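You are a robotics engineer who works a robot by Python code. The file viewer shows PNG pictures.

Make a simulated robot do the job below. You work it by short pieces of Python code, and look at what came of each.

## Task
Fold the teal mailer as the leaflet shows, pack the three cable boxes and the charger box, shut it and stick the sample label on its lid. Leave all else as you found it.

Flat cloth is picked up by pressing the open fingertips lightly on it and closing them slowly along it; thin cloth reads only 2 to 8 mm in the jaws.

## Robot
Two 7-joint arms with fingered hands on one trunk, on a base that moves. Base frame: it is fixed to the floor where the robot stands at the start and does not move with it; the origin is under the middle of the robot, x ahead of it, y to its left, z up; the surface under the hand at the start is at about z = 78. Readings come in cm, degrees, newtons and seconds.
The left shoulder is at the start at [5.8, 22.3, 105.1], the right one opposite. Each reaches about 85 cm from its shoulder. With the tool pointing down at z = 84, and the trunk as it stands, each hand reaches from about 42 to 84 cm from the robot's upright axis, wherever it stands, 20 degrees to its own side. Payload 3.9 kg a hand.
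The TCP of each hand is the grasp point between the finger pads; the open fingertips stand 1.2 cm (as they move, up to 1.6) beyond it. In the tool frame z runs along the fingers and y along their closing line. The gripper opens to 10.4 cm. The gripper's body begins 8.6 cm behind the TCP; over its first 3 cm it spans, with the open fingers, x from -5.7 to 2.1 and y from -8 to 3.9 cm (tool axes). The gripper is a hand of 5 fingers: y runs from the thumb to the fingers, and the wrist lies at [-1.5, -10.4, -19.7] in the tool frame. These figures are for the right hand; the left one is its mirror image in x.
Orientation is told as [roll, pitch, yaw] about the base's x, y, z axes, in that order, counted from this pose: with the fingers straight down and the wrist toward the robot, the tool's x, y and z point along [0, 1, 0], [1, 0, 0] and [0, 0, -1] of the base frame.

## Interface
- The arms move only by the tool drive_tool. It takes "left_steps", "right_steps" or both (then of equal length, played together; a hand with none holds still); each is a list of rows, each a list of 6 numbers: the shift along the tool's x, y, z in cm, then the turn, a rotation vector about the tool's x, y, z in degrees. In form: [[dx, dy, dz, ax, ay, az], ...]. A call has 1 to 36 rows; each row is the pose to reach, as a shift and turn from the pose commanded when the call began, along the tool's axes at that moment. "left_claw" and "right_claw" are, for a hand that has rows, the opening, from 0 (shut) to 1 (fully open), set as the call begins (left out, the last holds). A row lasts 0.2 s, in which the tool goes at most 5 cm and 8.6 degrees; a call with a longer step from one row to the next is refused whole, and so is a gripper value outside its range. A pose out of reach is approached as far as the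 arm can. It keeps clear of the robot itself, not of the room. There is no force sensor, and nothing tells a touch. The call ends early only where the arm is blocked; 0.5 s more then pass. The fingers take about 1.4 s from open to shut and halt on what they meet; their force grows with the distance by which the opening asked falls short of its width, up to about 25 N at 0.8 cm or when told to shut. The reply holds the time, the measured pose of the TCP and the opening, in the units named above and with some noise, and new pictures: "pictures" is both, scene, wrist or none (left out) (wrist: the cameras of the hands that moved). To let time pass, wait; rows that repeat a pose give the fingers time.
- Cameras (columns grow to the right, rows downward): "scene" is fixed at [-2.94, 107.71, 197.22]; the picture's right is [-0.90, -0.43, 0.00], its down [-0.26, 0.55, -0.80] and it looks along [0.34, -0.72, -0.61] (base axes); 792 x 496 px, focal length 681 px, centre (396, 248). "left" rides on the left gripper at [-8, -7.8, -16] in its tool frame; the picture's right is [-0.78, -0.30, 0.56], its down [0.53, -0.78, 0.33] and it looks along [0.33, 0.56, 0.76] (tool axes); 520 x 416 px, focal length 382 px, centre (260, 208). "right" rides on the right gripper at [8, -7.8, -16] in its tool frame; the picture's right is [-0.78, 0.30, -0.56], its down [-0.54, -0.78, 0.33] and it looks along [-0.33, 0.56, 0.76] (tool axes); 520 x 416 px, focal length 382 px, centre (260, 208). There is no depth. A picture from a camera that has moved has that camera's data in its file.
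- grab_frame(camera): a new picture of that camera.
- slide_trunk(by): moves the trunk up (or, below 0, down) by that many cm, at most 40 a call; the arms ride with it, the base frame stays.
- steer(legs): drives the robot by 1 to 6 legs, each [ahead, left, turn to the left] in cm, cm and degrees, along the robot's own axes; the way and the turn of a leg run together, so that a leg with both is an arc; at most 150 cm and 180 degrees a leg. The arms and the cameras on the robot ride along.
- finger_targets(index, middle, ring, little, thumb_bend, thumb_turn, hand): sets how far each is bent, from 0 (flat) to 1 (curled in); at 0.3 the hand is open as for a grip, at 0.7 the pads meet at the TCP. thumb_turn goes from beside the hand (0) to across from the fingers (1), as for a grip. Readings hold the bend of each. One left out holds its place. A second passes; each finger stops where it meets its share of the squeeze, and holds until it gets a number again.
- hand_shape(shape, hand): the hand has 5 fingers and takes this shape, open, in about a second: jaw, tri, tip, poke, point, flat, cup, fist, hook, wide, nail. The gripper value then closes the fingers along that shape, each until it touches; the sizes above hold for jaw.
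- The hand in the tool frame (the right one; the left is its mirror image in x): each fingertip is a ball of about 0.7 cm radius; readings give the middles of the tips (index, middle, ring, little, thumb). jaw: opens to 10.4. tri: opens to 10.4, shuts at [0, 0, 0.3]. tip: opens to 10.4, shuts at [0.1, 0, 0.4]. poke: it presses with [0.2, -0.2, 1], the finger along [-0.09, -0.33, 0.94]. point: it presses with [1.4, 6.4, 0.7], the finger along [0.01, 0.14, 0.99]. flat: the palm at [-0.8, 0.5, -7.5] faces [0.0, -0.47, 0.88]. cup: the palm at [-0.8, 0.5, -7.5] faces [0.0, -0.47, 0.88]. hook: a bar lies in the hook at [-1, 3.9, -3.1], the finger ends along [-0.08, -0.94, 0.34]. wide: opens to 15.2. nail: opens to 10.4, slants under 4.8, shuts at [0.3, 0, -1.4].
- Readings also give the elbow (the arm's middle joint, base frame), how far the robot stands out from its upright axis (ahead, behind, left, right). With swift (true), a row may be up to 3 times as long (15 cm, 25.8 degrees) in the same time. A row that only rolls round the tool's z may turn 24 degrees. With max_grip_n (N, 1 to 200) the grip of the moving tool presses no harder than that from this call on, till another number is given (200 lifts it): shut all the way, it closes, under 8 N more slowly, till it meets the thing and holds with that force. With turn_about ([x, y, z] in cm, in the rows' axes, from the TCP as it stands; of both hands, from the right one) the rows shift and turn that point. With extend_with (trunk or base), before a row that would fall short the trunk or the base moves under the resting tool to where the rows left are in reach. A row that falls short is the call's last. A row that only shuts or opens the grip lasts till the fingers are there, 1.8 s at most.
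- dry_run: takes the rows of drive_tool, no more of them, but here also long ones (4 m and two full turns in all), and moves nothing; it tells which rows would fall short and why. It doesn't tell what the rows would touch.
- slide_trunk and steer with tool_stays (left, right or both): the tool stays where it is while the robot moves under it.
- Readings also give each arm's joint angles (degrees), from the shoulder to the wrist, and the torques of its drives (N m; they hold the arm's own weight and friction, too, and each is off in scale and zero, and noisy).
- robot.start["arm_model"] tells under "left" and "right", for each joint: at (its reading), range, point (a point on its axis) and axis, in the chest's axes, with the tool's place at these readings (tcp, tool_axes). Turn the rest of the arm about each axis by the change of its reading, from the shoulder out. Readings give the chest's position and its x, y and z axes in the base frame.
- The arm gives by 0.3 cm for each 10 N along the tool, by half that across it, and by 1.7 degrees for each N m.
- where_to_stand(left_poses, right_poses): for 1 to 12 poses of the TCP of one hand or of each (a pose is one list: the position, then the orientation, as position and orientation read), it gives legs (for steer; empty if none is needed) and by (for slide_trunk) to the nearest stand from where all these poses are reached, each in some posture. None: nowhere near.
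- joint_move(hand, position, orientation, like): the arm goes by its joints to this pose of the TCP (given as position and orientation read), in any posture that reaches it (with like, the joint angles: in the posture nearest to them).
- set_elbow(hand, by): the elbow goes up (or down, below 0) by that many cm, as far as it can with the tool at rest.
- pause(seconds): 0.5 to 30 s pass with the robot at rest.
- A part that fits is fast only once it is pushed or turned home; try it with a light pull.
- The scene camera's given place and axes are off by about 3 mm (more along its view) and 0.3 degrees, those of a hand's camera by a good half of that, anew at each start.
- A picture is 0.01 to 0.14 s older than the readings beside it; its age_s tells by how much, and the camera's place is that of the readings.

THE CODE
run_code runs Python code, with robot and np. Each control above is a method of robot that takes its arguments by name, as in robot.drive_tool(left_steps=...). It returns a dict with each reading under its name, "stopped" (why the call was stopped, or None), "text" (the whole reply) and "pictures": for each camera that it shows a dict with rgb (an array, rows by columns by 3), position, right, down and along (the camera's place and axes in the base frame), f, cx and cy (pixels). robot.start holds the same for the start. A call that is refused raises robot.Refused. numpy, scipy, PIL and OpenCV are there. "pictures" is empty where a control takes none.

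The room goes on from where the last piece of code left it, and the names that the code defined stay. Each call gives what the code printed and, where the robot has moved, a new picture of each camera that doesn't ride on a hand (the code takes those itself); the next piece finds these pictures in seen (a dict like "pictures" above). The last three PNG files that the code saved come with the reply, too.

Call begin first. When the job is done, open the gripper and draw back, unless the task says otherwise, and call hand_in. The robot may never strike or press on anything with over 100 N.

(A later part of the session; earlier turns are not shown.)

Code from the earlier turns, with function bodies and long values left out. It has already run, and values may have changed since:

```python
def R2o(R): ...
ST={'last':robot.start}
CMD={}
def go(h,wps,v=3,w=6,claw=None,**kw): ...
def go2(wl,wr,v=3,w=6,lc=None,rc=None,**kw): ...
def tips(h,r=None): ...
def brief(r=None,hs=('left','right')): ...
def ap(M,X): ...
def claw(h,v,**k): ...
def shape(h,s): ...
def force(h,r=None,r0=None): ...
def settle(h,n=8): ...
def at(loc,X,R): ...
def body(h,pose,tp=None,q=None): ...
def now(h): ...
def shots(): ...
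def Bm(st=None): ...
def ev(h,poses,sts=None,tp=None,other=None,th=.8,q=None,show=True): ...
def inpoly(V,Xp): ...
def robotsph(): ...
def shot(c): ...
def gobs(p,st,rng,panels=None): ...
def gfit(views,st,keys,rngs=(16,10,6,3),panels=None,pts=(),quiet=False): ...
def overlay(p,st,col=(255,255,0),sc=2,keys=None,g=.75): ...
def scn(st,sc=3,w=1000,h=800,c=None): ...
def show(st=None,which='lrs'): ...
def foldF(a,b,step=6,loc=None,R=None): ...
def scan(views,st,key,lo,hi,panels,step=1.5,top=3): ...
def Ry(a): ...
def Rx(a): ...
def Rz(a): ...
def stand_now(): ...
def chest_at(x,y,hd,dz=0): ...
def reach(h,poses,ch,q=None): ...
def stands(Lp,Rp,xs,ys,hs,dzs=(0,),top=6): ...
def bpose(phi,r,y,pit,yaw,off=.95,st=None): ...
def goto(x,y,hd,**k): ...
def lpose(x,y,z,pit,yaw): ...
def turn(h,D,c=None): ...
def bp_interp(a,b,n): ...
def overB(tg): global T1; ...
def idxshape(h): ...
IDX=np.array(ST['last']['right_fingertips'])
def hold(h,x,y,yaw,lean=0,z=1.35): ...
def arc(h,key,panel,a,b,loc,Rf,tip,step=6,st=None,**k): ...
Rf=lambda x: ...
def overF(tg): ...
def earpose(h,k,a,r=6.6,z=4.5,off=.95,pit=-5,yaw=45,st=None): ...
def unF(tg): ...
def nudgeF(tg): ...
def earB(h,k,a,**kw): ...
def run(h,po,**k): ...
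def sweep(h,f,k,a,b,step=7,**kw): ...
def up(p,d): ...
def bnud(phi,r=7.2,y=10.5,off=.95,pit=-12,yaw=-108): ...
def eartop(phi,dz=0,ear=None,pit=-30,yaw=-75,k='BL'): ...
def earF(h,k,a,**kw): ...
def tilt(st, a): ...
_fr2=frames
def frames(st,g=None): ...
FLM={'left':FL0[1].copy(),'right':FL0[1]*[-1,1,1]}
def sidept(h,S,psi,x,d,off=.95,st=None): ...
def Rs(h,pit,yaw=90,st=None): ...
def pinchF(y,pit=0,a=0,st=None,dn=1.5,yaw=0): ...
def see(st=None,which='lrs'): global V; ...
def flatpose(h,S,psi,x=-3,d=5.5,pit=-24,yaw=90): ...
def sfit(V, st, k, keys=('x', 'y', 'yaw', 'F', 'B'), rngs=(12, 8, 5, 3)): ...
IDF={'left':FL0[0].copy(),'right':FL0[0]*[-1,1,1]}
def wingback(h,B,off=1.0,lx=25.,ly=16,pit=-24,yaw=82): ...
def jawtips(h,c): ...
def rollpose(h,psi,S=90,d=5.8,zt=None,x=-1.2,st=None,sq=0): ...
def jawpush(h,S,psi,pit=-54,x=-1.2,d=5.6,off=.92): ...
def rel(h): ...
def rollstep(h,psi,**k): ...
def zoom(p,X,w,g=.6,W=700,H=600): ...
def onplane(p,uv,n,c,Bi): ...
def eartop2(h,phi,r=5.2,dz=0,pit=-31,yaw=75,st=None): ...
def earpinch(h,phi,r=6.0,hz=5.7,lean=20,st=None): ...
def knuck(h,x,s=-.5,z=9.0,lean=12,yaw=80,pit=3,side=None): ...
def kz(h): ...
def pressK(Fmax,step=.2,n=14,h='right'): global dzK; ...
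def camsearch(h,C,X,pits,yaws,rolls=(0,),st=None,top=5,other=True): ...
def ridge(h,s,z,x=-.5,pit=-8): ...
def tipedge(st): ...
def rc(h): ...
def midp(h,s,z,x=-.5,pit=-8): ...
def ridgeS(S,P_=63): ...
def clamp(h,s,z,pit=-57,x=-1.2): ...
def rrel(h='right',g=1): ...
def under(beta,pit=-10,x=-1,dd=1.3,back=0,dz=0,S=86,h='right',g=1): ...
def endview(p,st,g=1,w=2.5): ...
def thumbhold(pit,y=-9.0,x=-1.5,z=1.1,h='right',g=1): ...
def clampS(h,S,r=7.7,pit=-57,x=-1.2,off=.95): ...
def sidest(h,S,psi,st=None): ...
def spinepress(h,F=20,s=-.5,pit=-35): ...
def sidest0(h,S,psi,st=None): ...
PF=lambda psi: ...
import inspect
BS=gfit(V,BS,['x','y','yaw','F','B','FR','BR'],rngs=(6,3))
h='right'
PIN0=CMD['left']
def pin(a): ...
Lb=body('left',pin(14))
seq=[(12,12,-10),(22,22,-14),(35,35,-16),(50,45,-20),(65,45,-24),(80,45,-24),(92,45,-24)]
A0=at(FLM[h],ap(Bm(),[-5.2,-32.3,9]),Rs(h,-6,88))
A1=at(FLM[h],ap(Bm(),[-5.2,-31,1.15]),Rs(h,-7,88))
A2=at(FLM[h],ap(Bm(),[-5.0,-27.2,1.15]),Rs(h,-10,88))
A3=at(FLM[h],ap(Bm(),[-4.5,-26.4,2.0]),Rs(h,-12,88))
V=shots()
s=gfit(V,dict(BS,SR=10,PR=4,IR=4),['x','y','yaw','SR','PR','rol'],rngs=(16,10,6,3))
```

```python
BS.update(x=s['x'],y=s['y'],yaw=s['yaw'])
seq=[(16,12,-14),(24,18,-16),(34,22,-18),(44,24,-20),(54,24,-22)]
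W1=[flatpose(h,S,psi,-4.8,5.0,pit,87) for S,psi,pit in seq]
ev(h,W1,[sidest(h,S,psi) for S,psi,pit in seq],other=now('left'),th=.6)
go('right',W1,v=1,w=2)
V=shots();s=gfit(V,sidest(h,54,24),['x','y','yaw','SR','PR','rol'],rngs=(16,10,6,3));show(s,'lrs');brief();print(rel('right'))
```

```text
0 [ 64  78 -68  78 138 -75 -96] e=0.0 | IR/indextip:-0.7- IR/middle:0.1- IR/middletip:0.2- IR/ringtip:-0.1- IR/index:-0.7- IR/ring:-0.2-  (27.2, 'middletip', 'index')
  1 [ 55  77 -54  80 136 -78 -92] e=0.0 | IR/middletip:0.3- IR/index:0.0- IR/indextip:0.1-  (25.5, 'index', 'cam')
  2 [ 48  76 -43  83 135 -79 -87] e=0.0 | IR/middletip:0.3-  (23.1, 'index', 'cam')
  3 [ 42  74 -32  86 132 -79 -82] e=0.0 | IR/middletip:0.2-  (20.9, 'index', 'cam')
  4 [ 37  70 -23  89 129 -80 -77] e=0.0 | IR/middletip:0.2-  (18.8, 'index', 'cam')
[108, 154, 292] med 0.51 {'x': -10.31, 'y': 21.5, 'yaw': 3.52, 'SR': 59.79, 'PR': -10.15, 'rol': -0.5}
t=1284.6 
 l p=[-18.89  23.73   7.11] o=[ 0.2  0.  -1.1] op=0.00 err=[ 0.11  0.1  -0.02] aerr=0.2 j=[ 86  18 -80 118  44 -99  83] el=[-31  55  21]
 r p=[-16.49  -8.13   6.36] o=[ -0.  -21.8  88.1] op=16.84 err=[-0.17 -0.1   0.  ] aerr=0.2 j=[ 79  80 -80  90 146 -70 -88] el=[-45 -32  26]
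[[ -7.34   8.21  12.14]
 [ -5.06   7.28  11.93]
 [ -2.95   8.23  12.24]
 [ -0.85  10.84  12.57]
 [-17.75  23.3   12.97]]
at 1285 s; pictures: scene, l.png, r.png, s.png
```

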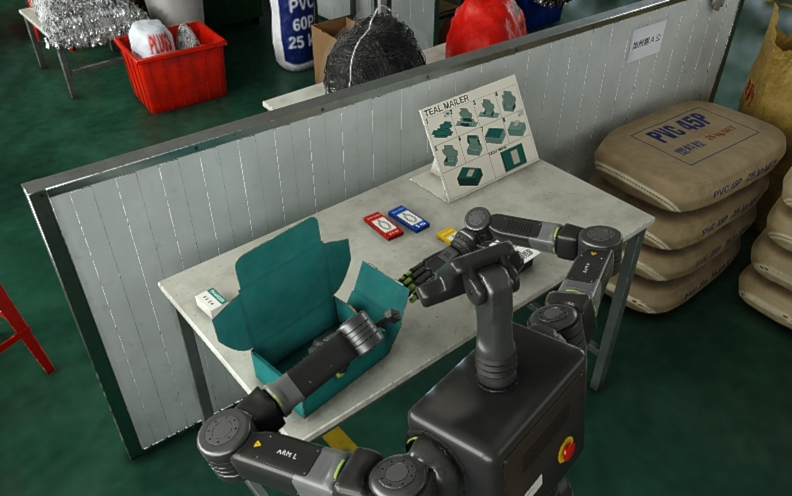

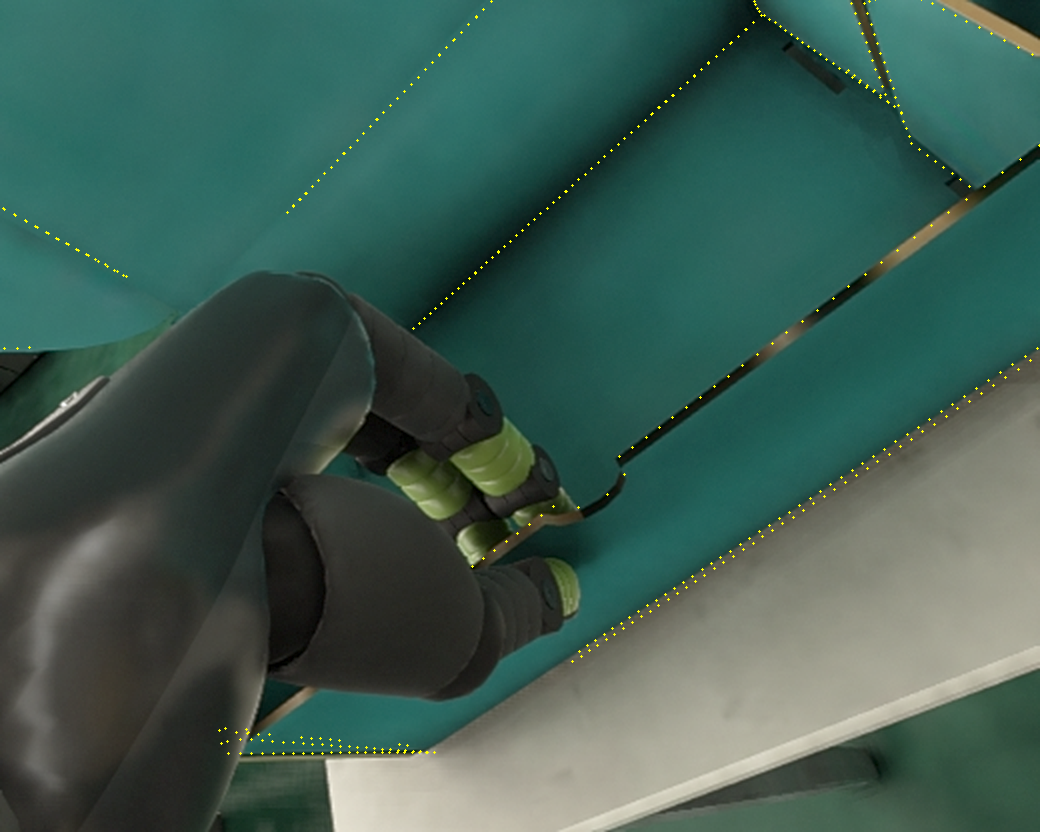

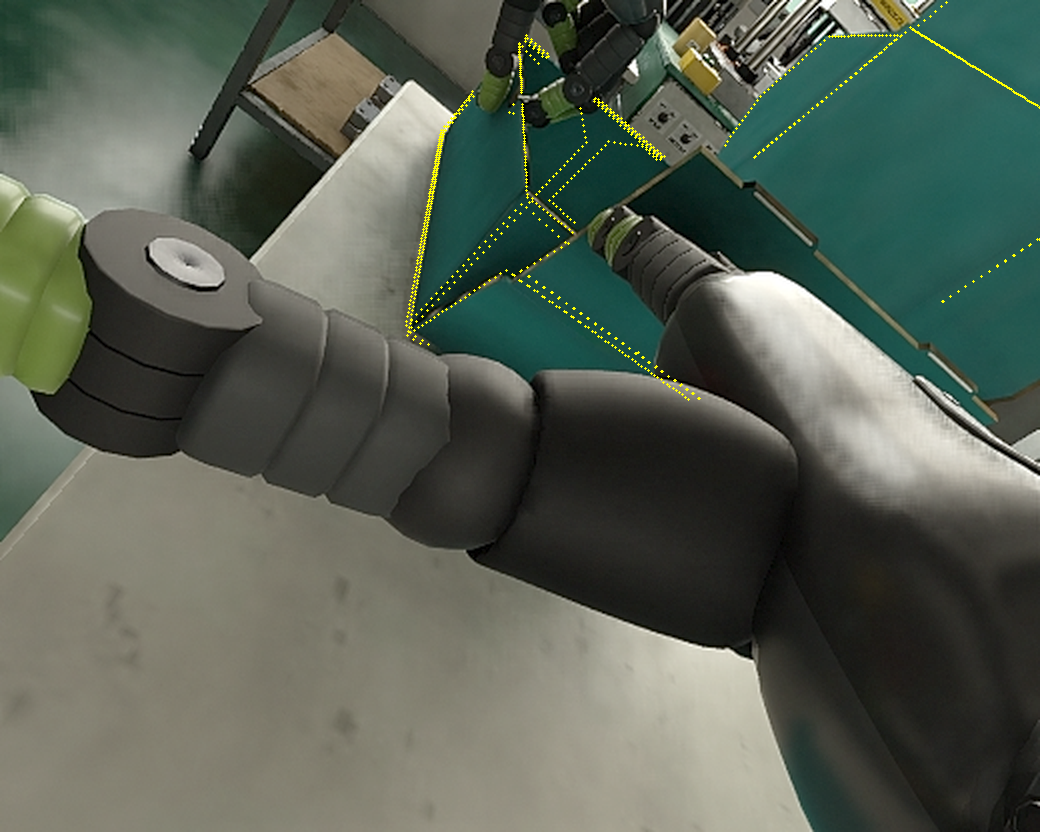

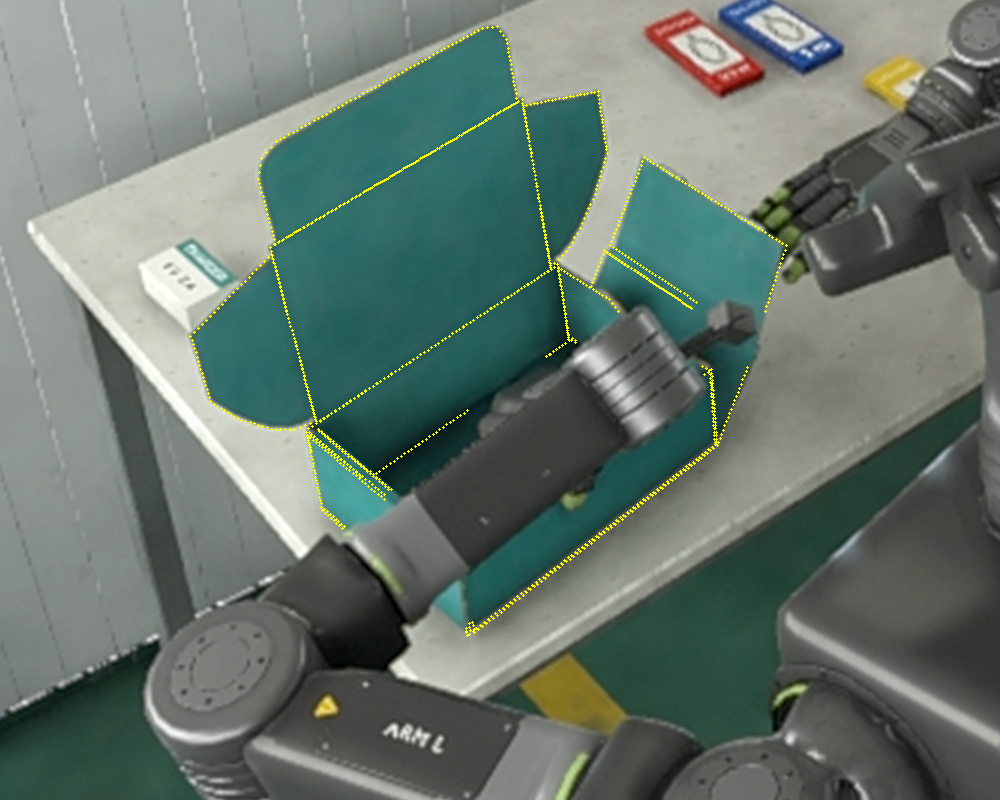

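```python
BS.update(x=s['x'],y=s['y'],yaw=s['yaw'])
seq=[(68,6,-24),(78,8,-24),(88,10,-24),(91,22,-24)]
W1=[flatpose(h,S,psi,-4.8,5.2,pit,87) for S,psi,pit in seq]
ev(h,W1,[sidest(h,S,psi) for S,psi,pit in seq],other=now('left'),th=.6)
go('right',W1,v=.8,w=2)
V=shots();s=gfit(V,sidest(h,88,18),['x','y','yaw','SR','PR','rol'],rngs=(16,10,6,3));show(s,'lrs');brief();print(rel('right'))
```

```text
0 [ 66  74 -61  86 142 -74 -85] e=0.0 | IR/middletip:0.4-  (17.7, 'index', 'cam')
  1 [ 57  71 -47  90 136 -74 -78] e=0.0 | IR/middletip:0.4-  (15.5, 'index', 'cam')
  2 [ 51  67 -37  94 130 -74 -71] e=0.0 | IR/middletip:0.3-  (13.2, 'middletip', 'palm')
  3 [ 46  62 -30  96 124 -75 -67] e=0.0 | IR/middletip:0.2-  (11.3, 'middletip', 'palm')
[123, 103, 296] med 0.60 {'x': -10.34, 'y': 21.94, 'yaw': 5.87, 'SR': 95.3, 'PR': -1.58, 'rol': 0.33}
t=1287.8 
 l p=[-18.9   23.74   7.07] o=[ 0.2  0.1 -1. ] op=0.00 err=[ 0.11  0.11 -0.06] aerr=0.2 j=[ 86  18 -80 118  45 -99  83] el=[-31  55  21]
 r p=[-15.42   0.86   8.28] o=[ -0.3 -24.3  90.7] op=16.84 err=[ 0.08 -0.02  0.15] aerr=0.4 j=[ 84  73 -82  96 145 -62 -80] el=[-41 -30  25]
[[ -7.14  -0.35  14.4 ]
 [ -4.91  -1.35  14.38]
 [ -2.76  -0.34  14.53]
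 [ -0.65   2.28  14.76]
 [-17.52  14.77  14.5 ]]
at 1288 s; pictures: scene, l.png, r.png, s.png
```

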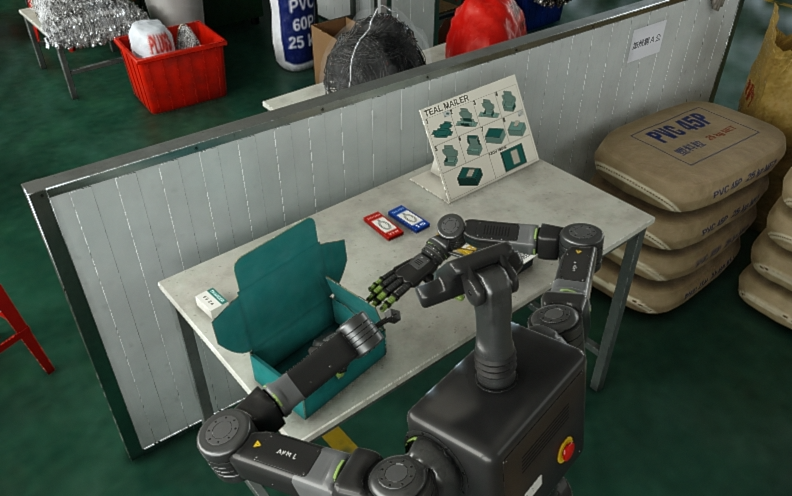

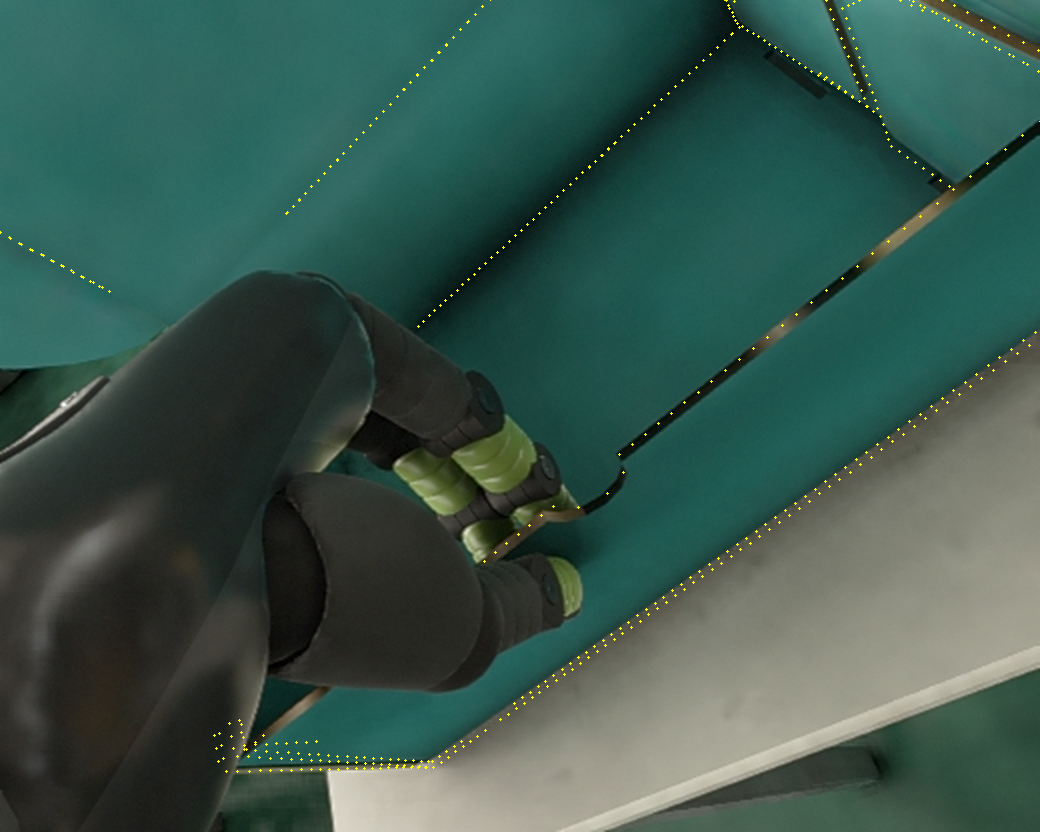

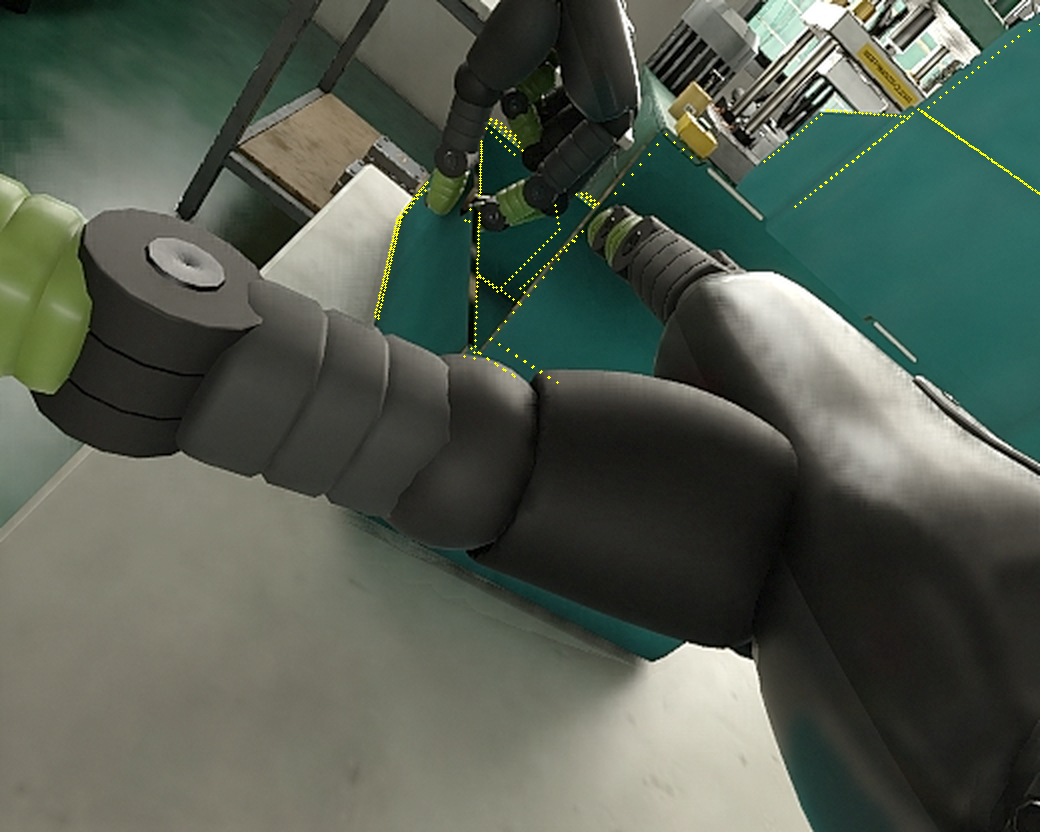

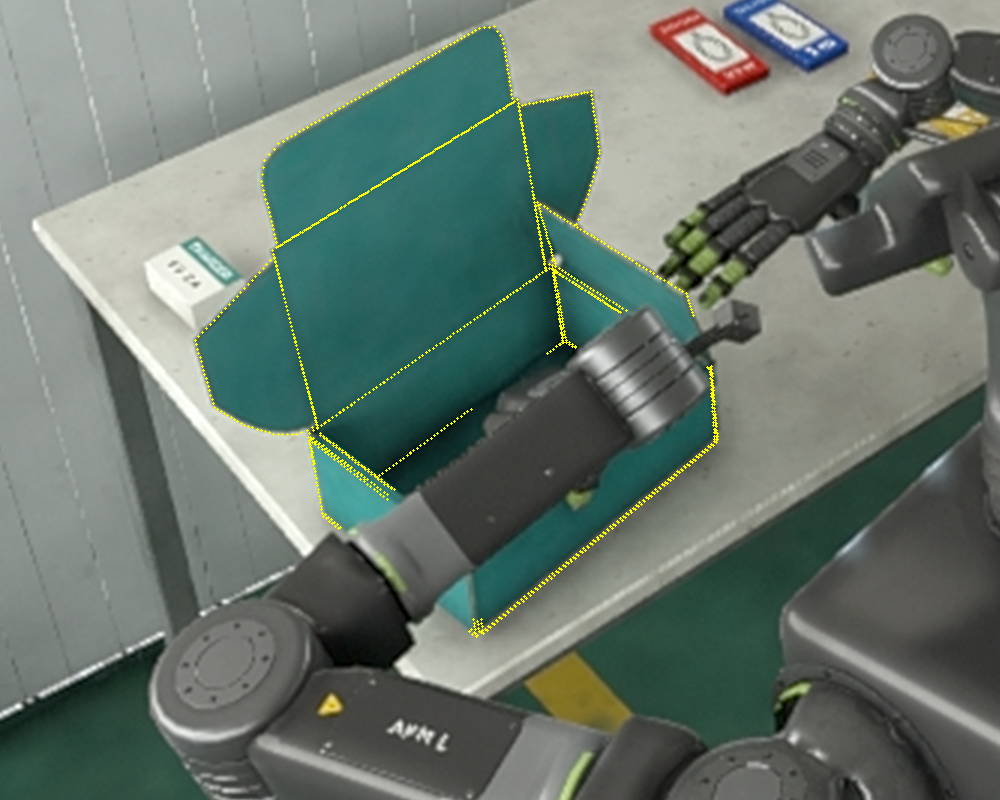

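```python
BS.update(x=s['x'],y=s['y'],yaw=s['yaw'])
r0=ST['last']
seq=[(92,24,-24),(92,34,-22),(92,44,-18)]
W1=[flatpose(h,S,psi,-5.0,5.4,pit,86) for S,psi,pit in seq]
ev(h,W1,[sidest(h,S,psi) for S,psi,pit in seq],other=now('left'),th=.6)
go('right',W1,v=.6,w=2);print(force('right',None,r0))
V=shots();s=gfit(V,sidest(h,92,40),['x','y','yaw','SR','PR','rol','B'],rngs=(16,10,6,3));show(s,'lrs');brief();print(rel('right'))
```

```text
0 [ 69  69 -62  95 138 -66 -75] e=0.0 | IR/middletip:0.2-  (10.5, 'middletip', 'palm')
  1 [ 61  66 -50  96 130 -69 -69] e=0.0 | IR/middletip:0.2-  (9.6, 'middletip', 'palm')
  2 [ 59  63 -44  98 122 -72 -62] e=0.0 | IR/middletip:0.2-  (8.8, 'middletip', 'palm')
[-0.49 -3.2   2.24]
[120, 106, 297] med 0.60 {'x': -10.36, 'y': 22.34, 'yaw': 7.39, 'SR': 96.0, 'PR': 9.79, 'rol': 0.5, 'B': 86.03}
t=1289.5 
 l p=[-18.93  23.89   7.09] o=[ 0.2  0.2 -1. ] op=0.00 err=[ 0.07  0.25 -0.04] aerr=0.3 j=[ 86  18 -80 118  45 -99  83] el=[-31  55  21]
 r p=[-15.28   2.88   8.4 ] o=[ -0.1 -18.5  91.5] op=16.84 err=[-0.03  0.02  0.07] aerr=0.6 j=[ 88  69 -83  99 137 -61 -71] el=[-39 -29  26]
[[ -7.37  -2.77  13.71]
 [ -5.11  -3.71  13.57]
 [ -2.99  -2.66  13.8 ]
 [ -0.95  -0.02  14.28]
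 [-18.13  11.99  15.42]]
at 1290 s; pictures: scene, l.png, r.png, s.png
```

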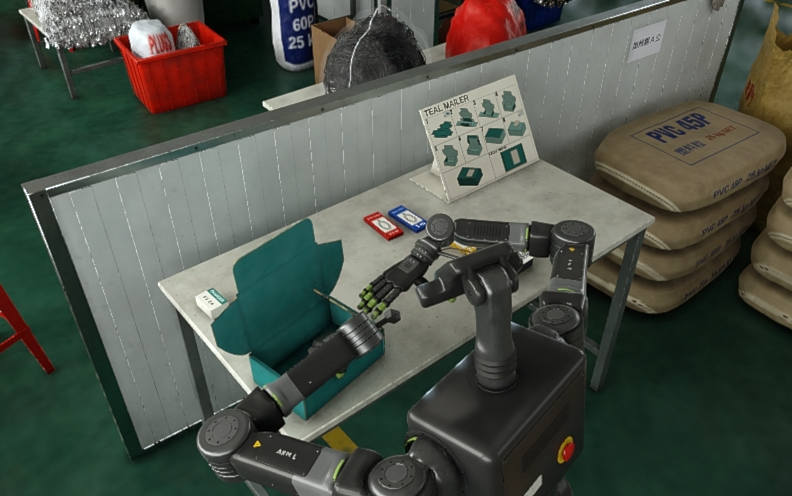

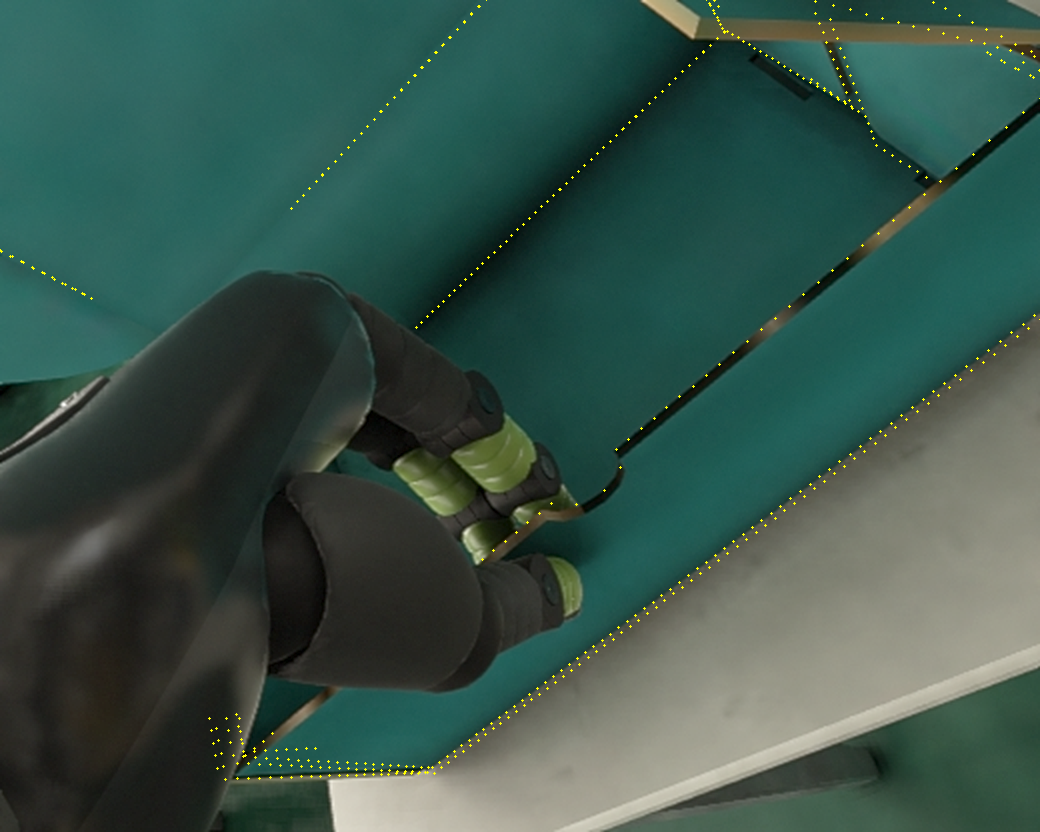

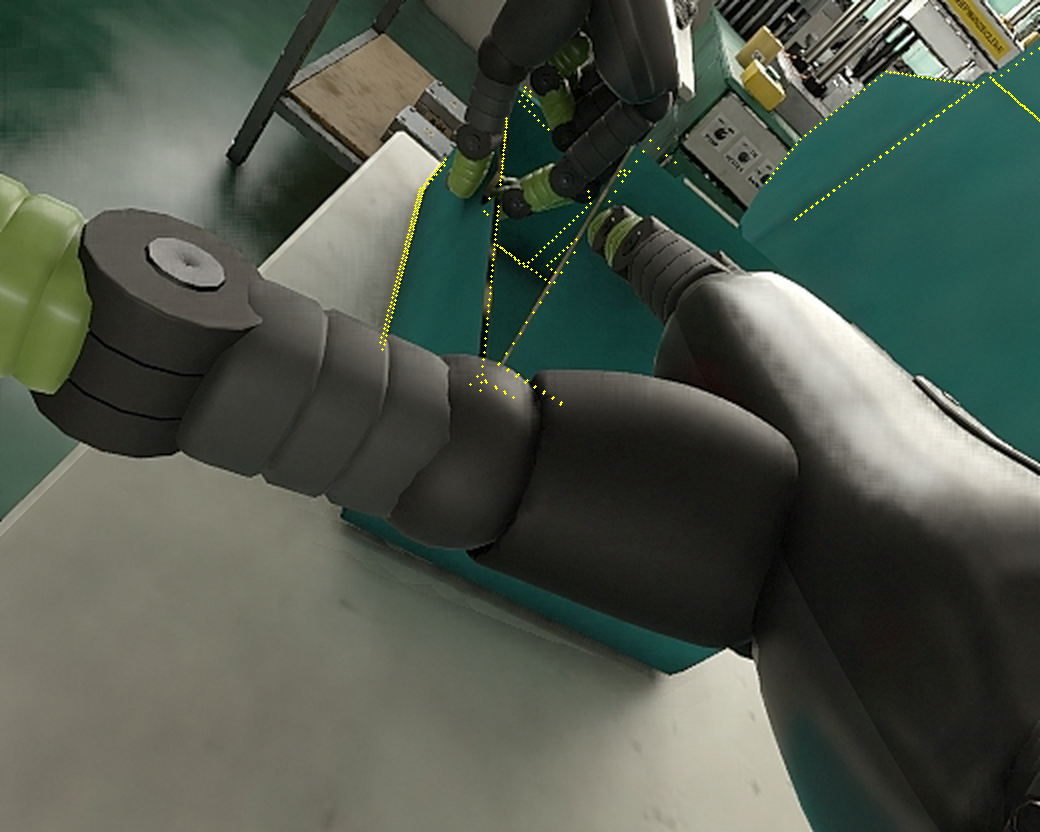

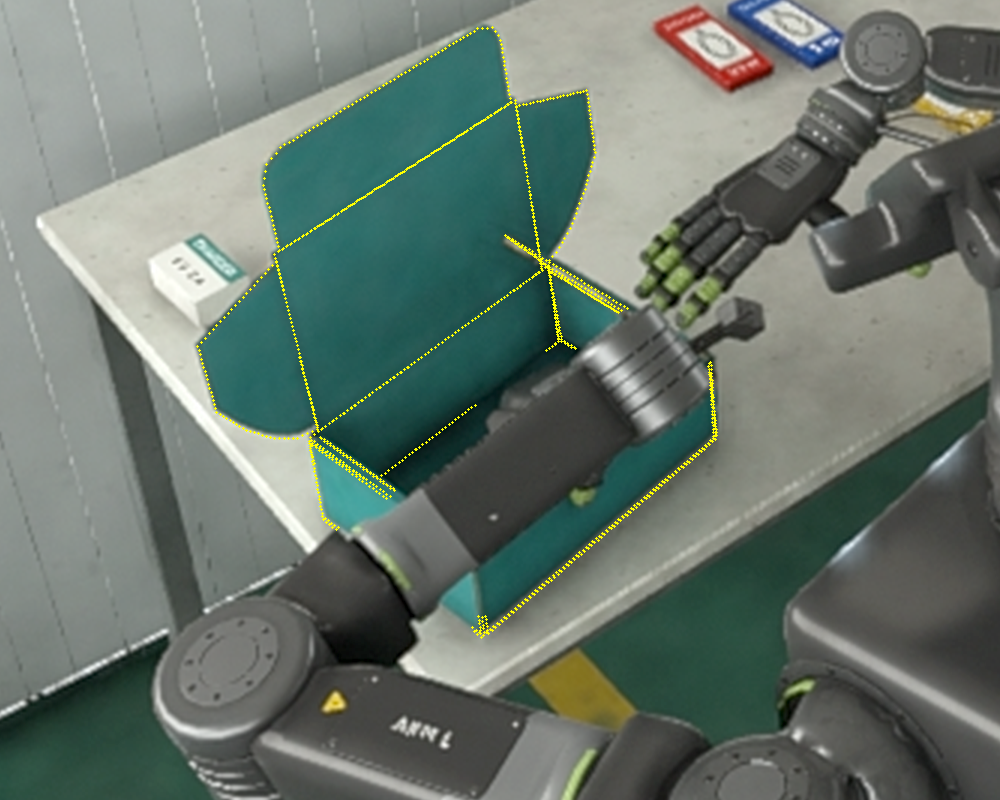

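```python
BS.update(x=s['x'],y=s['y'],yaw=s['yaw'])
seq=[(90,20,-20),(75,15,-20),(55,10,-20)]
W1=[flatpose(h,S,psi,-5.0,5.4,pit,86) for S,psi,pit in seq]
go('right',W1,v=1.2,w=3)
go('right',[up(CMD['right'],[0,-3,5])],v=2)
shape('right','jaw');claw('right',.75,max_grip_n=20);settle('right')
V=shots();s=dict(sidest(h,62,5));s['SR']=scan(V,s,'SR',45,85,['SR','IR']);s=gfit(V,s,['x','y','yaw','SR','PR','B'],rngs=(16,10,6,3));show(s,'rs');brief();print(np.array(ST['last']['right_fingertips']))
```

```text
SR [(63.0, 31.5), (75.0, 14.6)]
[124, 204, 306] med 0.53 {'x': -10.39, 'y': 22.19, 'yaw': 6.86, 'SR': 64.11, 'PR': 0.66, 'B': 85.86}
t=1297.4 
 l p=[-19.    23.75   7.16] o=[ 0.2  0.1 -1. ] op=0.00 err=[0.01 0.12 0.03] aerr=0.2 j=[ 86  18 -80 118  45 -99  83] el=[-31  55  21]
 r p=[-13.32 -11.56  11.55] o=[ -0.5 -20.2  93.3] op=7.74 err=[-0.08  0.02  0.02] aerr=0.6 j=[ 91  74 -81  76 144 -86 -87] el=[-41 -30  27]
[[ 0.65  4.64  0.35]
 [-1.06  4.72  0.44]
 [-2.7   4.66 -0.01]
 [-4.25  4.65 -1.31]
 [-0.01 -4.61  0.31]]
at 1297 s; pictures: scene, r.png, s.png
```

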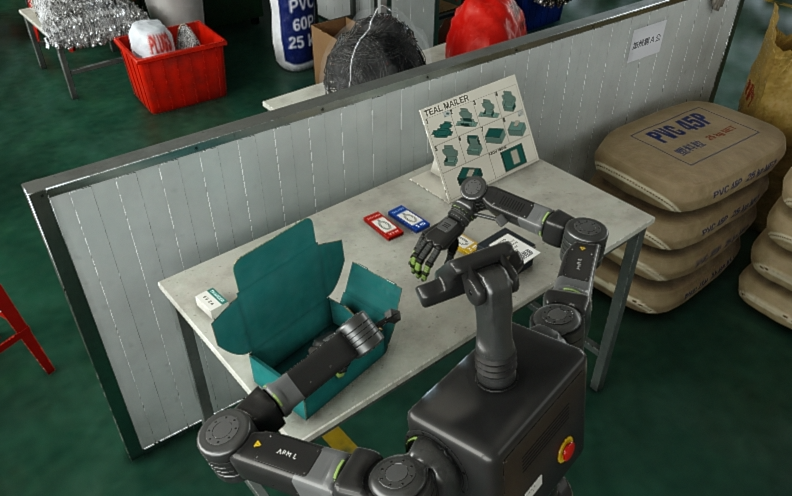

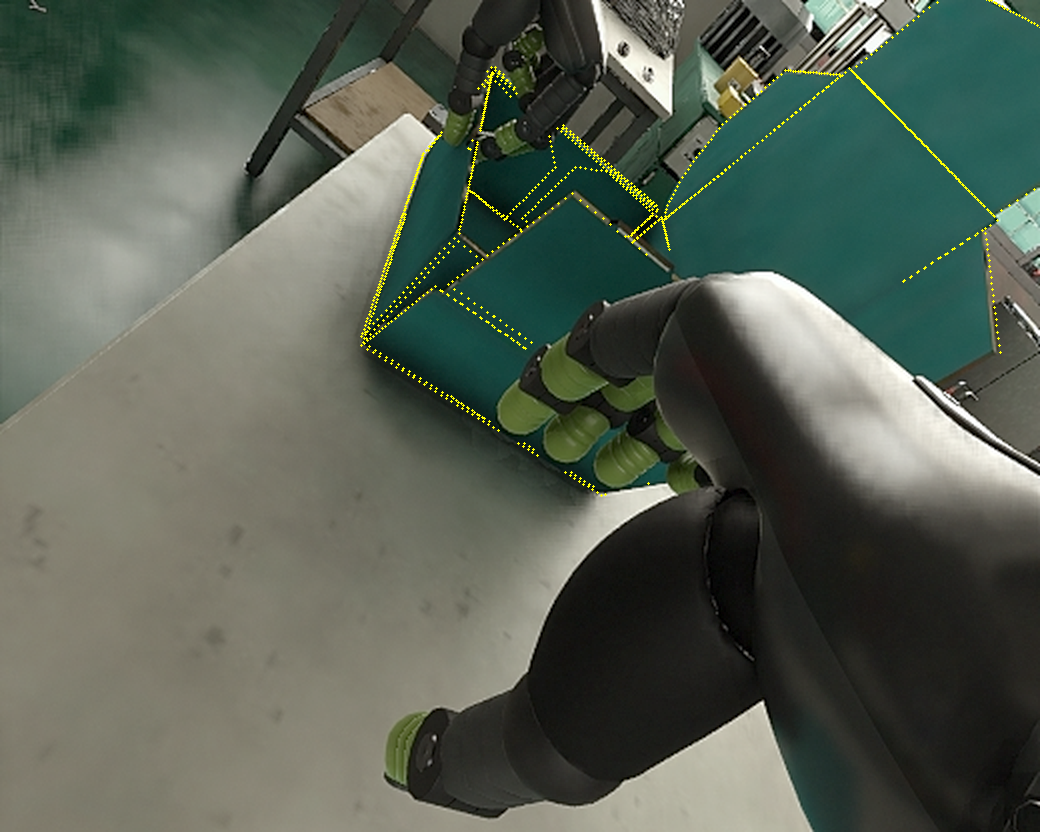

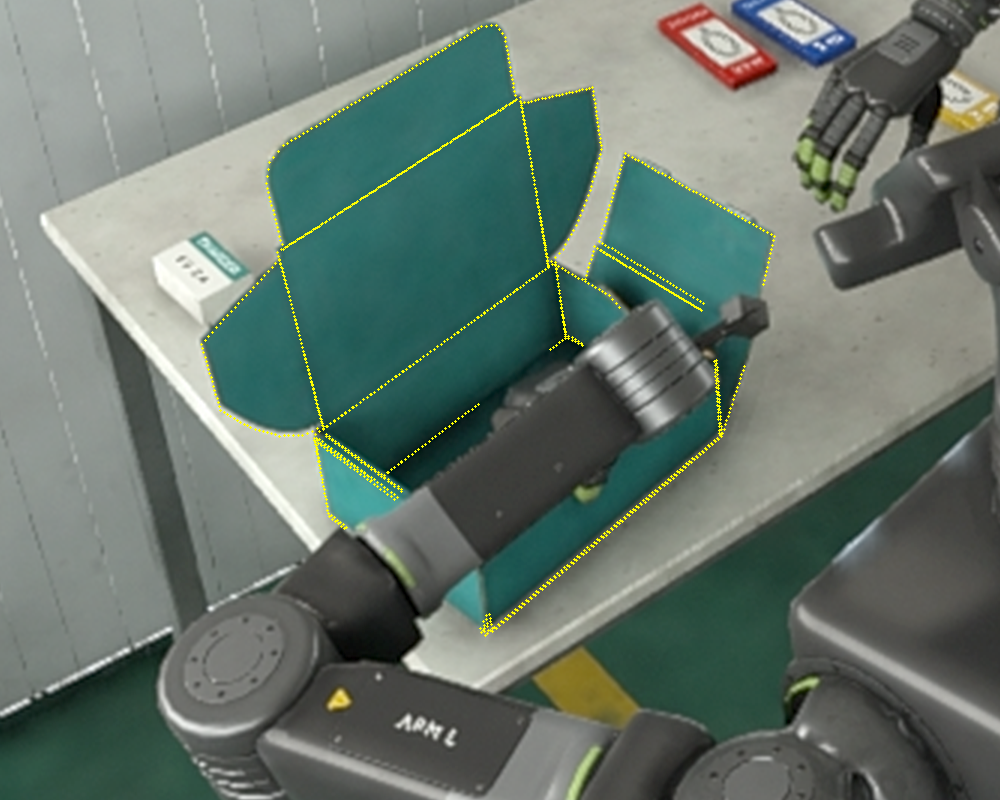

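```python
BS.update(x=s['x'],y=s['y'],yaw=s['yaw'],B=s['B'])
seq=[(50,0),(62,4),(72,6),(82,8),(91,12),(91,30),(91,45)]
WJ=[jawpush(h,S,psi) for S,psi in seq]
ev(h,WJ,[sidest(h,max(S,64),psi) for S,psi in seq],other=now('left'),th=.8)
ps=[50,62,75,90,105,120,135,150,165,180]
WRo=[rollpose(h,p) for p in ps];print([(round(w[1],2),round(w[2])) for w in WRo])
q=np.array(ST['last']['right_joint angles'])
for p_,w in zip(ps,WRo):
    t=np.array(ST['last']['right_fingertips']);t[:4,1]=w[1]*5.2+.75;t[4,1]=-w[1]*5.2-.75
    ev(h,[w[0]],sidest(h,90,p_),tp=t,other=now('left'),th=.5)
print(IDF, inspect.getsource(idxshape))
tI=IDX*np.array([-1,1,1])
ev('left',[wingback('left',B) for B in (70,80,85,88)],[dict(BS,B=B) for B in (86,86,86,88)],tp=tI)
```

```text
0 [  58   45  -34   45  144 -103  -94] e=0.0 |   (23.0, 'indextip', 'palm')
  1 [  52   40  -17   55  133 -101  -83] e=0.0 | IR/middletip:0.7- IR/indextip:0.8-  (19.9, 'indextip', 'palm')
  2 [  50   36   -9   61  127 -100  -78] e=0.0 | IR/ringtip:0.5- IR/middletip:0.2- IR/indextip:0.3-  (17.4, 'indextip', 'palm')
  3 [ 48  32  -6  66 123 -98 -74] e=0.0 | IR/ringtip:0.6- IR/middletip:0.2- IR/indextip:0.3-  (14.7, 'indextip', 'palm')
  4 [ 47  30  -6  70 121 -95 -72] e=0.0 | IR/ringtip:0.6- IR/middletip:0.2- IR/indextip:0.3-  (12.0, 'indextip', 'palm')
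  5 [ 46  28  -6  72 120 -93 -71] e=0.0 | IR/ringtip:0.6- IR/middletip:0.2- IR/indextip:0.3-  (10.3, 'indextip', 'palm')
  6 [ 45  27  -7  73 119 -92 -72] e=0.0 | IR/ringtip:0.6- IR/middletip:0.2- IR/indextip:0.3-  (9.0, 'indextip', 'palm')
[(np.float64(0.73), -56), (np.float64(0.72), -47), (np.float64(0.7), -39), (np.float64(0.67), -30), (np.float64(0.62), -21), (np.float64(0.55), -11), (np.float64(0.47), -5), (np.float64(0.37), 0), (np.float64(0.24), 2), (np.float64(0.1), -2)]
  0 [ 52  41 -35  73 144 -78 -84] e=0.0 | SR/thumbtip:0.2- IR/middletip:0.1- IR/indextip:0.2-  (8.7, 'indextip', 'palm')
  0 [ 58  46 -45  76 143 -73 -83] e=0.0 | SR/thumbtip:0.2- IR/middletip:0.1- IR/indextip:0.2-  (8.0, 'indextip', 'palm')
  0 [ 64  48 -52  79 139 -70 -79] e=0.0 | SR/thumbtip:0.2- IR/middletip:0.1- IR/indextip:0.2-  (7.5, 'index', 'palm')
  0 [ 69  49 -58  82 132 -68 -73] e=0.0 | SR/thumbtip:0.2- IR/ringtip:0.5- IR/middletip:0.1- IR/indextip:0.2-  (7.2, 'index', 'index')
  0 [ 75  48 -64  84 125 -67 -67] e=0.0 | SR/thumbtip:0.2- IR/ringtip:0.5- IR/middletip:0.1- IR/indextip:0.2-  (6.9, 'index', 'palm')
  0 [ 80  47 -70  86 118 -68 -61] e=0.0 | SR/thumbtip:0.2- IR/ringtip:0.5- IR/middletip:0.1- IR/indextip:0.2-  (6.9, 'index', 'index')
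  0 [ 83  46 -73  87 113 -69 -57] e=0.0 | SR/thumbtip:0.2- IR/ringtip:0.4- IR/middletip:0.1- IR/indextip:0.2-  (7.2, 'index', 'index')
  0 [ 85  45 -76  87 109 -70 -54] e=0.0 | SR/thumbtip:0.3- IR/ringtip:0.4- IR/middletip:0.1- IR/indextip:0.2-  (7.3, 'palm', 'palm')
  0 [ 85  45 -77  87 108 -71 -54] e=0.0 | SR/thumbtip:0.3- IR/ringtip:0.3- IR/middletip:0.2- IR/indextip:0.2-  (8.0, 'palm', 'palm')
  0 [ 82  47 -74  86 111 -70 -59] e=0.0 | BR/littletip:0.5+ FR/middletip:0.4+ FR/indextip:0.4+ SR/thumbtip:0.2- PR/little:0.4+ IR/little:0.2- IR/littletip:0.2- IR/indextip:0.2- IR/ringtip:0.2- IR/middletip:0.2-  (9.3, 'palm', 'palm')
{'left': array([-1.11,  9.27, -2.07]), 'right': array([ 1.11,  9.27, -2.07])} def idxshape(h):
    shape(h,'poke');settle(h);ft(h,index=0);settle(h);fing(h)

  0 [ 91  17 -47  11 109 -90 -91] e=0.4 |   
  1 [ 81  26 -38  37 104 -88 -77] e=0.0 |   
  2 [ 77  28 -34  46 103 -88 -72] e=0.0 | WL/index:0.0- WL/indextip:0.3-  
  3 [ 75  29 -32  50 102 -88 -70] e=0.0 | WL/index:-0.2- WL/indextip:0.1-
at 1297 s; pictures: none, as the robot has not moved
```

```python
go('right',[up(WJ[0],[0,0,2]),WJ[0]],v=2,w=6)
go('right',WJ[1:5],v=.8,w=3)
r0=ST['last']
go('right',WJ[5:],v=.6,w=3);print(force('right',None,r0))
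V=shots();s=gfit(V,sidest(h,92,35),['x','y','yaw','SR','PR','rol'],rngs=(16,10,6,3));show(s,'rs');brief();BS.update(x=s['x'],y=s['y'],yaw=s['yaw']);print(rel('right'))
```

```text
[ 1.09 -3.44  1.62]
[113, 103, 292] med 0.61 {'x': -10.43, 'y': 22.48, 'yaw': 7.48, 'SR': 87.14, 'PR': 29.54, 'rol': 0.51}
t=1304.5 
 l p=[-18.99  23.77   7.02] o=[ 0.2  0.2 -1.1] op=0.00 err=[ 0.01  0.13 -0.11] aerr=0.3 j=[ 86  18 -80 118  44 -99  83] el=[-31  55  22]
 r p=[-10.26  10.03  10.18] o=[ -0.2 -54.3  96.8] op=7.74 err=[-0.12  0.02  0.1 ] aerr=0.4 j=[ 52  43 -34  74 143 -78 -83] el=[-36 -20  11]
[[-2.06 -3.48 13.74]
 [-0.31 -3.48 13.66]
 [ 1.28 -3.15 13.98]
 [ 2.81 -2.07 14.73]
 [-1.47  1.96  6.26]]
at 1305 s; pictures: scene, r.png, s.png
```

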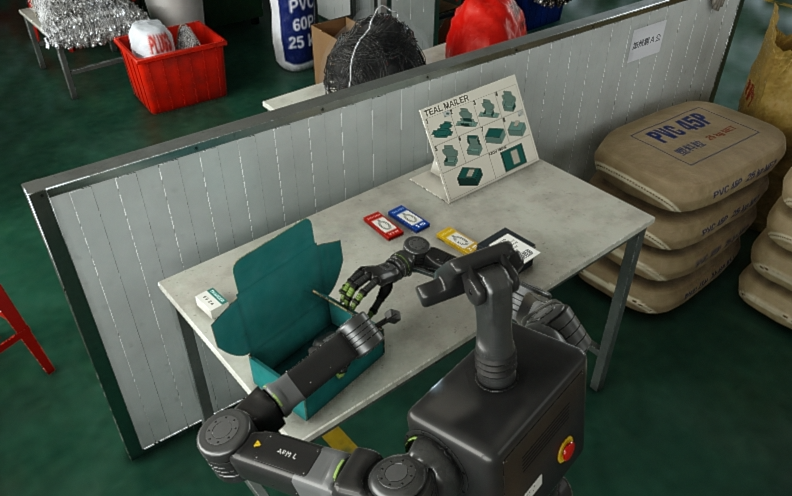

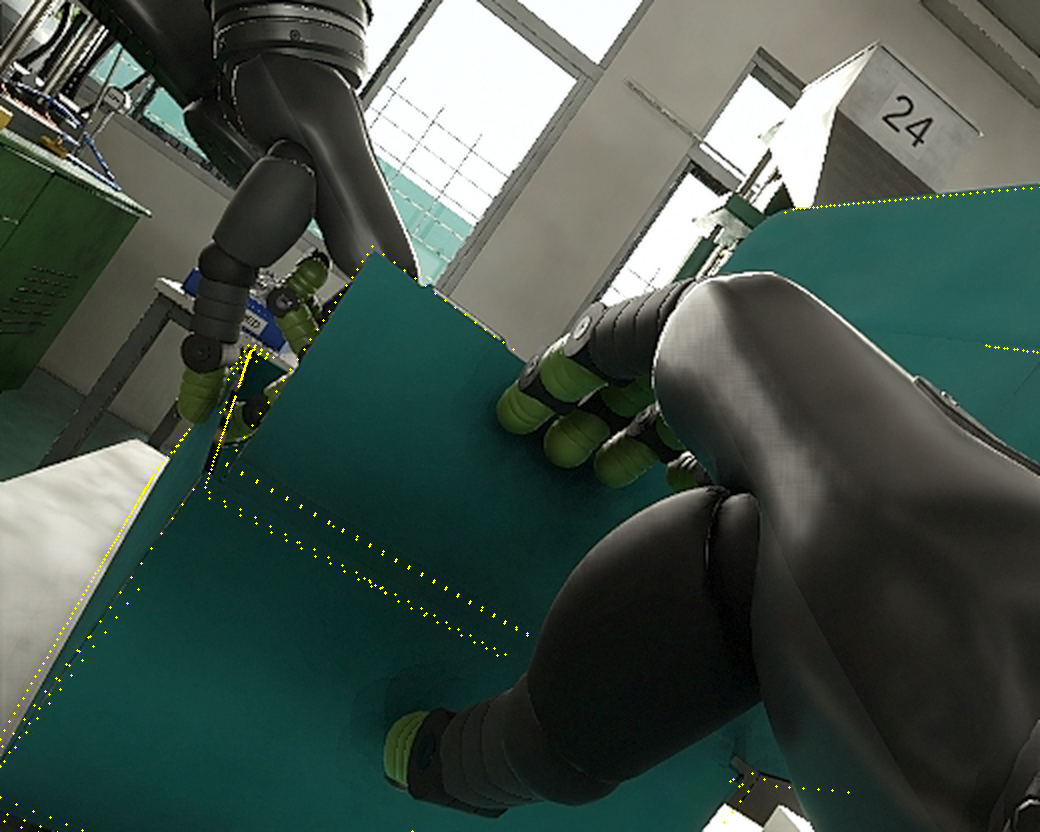

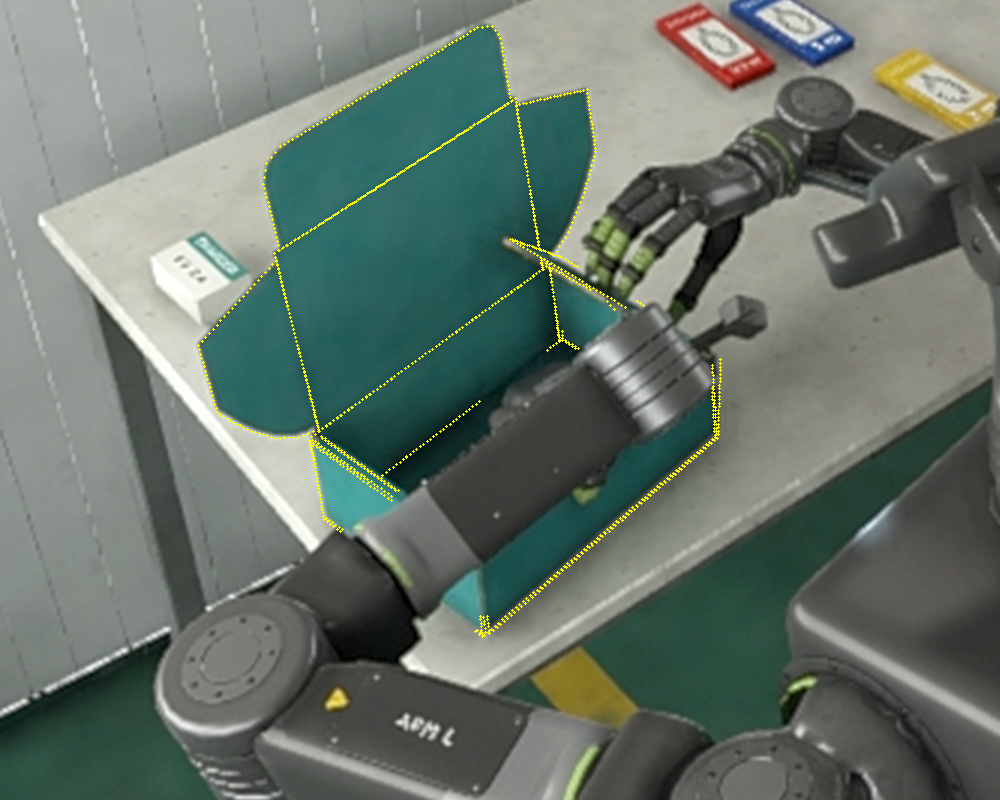

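```python
r0=ST['last']
for psi in (52,64,77,90):
    rollstep('right',psi);print('   F',force('right',None,r0))
V=shots();s=gfit(V,sidest(h,91,90),['x','y','yaw','PR','IR'],rngs=(16,10,6,3));show(s,'lrs');brief();BS.update(x=s['x'],y=s['y'],yaw=s['yaw']);print(rel('right'))
```

```text
52 c=0.73 op 7.52 mid [-0.13 -4.22 13.44] idx [-1.88 -4.2  13.42] thumb [-1.28  1.12  6.05] err [-0.04 -0.12  0.14]
   F [-0.51  0.55  0.  ]
64 c=0.72 op 7.49 mid [-0.04 -5.21 12.33] idx [-1.82 -5.18 12.26] thumb [-1.17  1.06  5.86] err [ 0.03 -0.05 -0.03]
   F [-1.2   0.88  0.07]
77 c=0.70 op 7.31 mid [-0.1  -5.93 11.09] idx [-1.86 -5.95 11.11] thumb [-1.17  1.16  5.78] err [ 0.01 -0.06  0.06]
   F [-2.12  0.86  0.03]
90 c=0.67 op 7.06 mid [-0.33 -6.27  9.56] idx [-1.94 -6.31  9.6 ] thumb [-1.3   1.1   5.45] err [-0.13 -0.11 -0.08]
   F [-1.66  0.96 -0.2 ]
[118, 123, 250] med 0.67 {'x': -10.42, 'y': 22.54, 'yaw': 8.76, 'PR': 117.05, 'IR': -33.36}
t=1308.4 
 l p=[-18.98  23.75   7.02] o=[ 0.2  0.2 -1.1] op=0.00 err=[ 0.03  0.12 -0.11] aerr=0.3 j=[ 86  18 -80 118  44 -99  83] el=[-31  55  21]
 r p=[-10.4   11.98   7.8 ] o=[ -0.1 -30.   97.5] op=7.06 err=[-0.13 -0.11 -0.08] aerr=0.1 j=[ 63  45 -46  82 124 -73 -70] el=[-33 -20  15]
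[[-2.11 -6.3   9.6 ]
 [-0.5  -6.23  9.56]
 [ 1.22 -6.03  9.86]
 [ 2.74 -5.48 11.14]
 [-1.63  1.13  5.45]]
at 1308 s; pictures: scene, l.png, r.png, s.png
```

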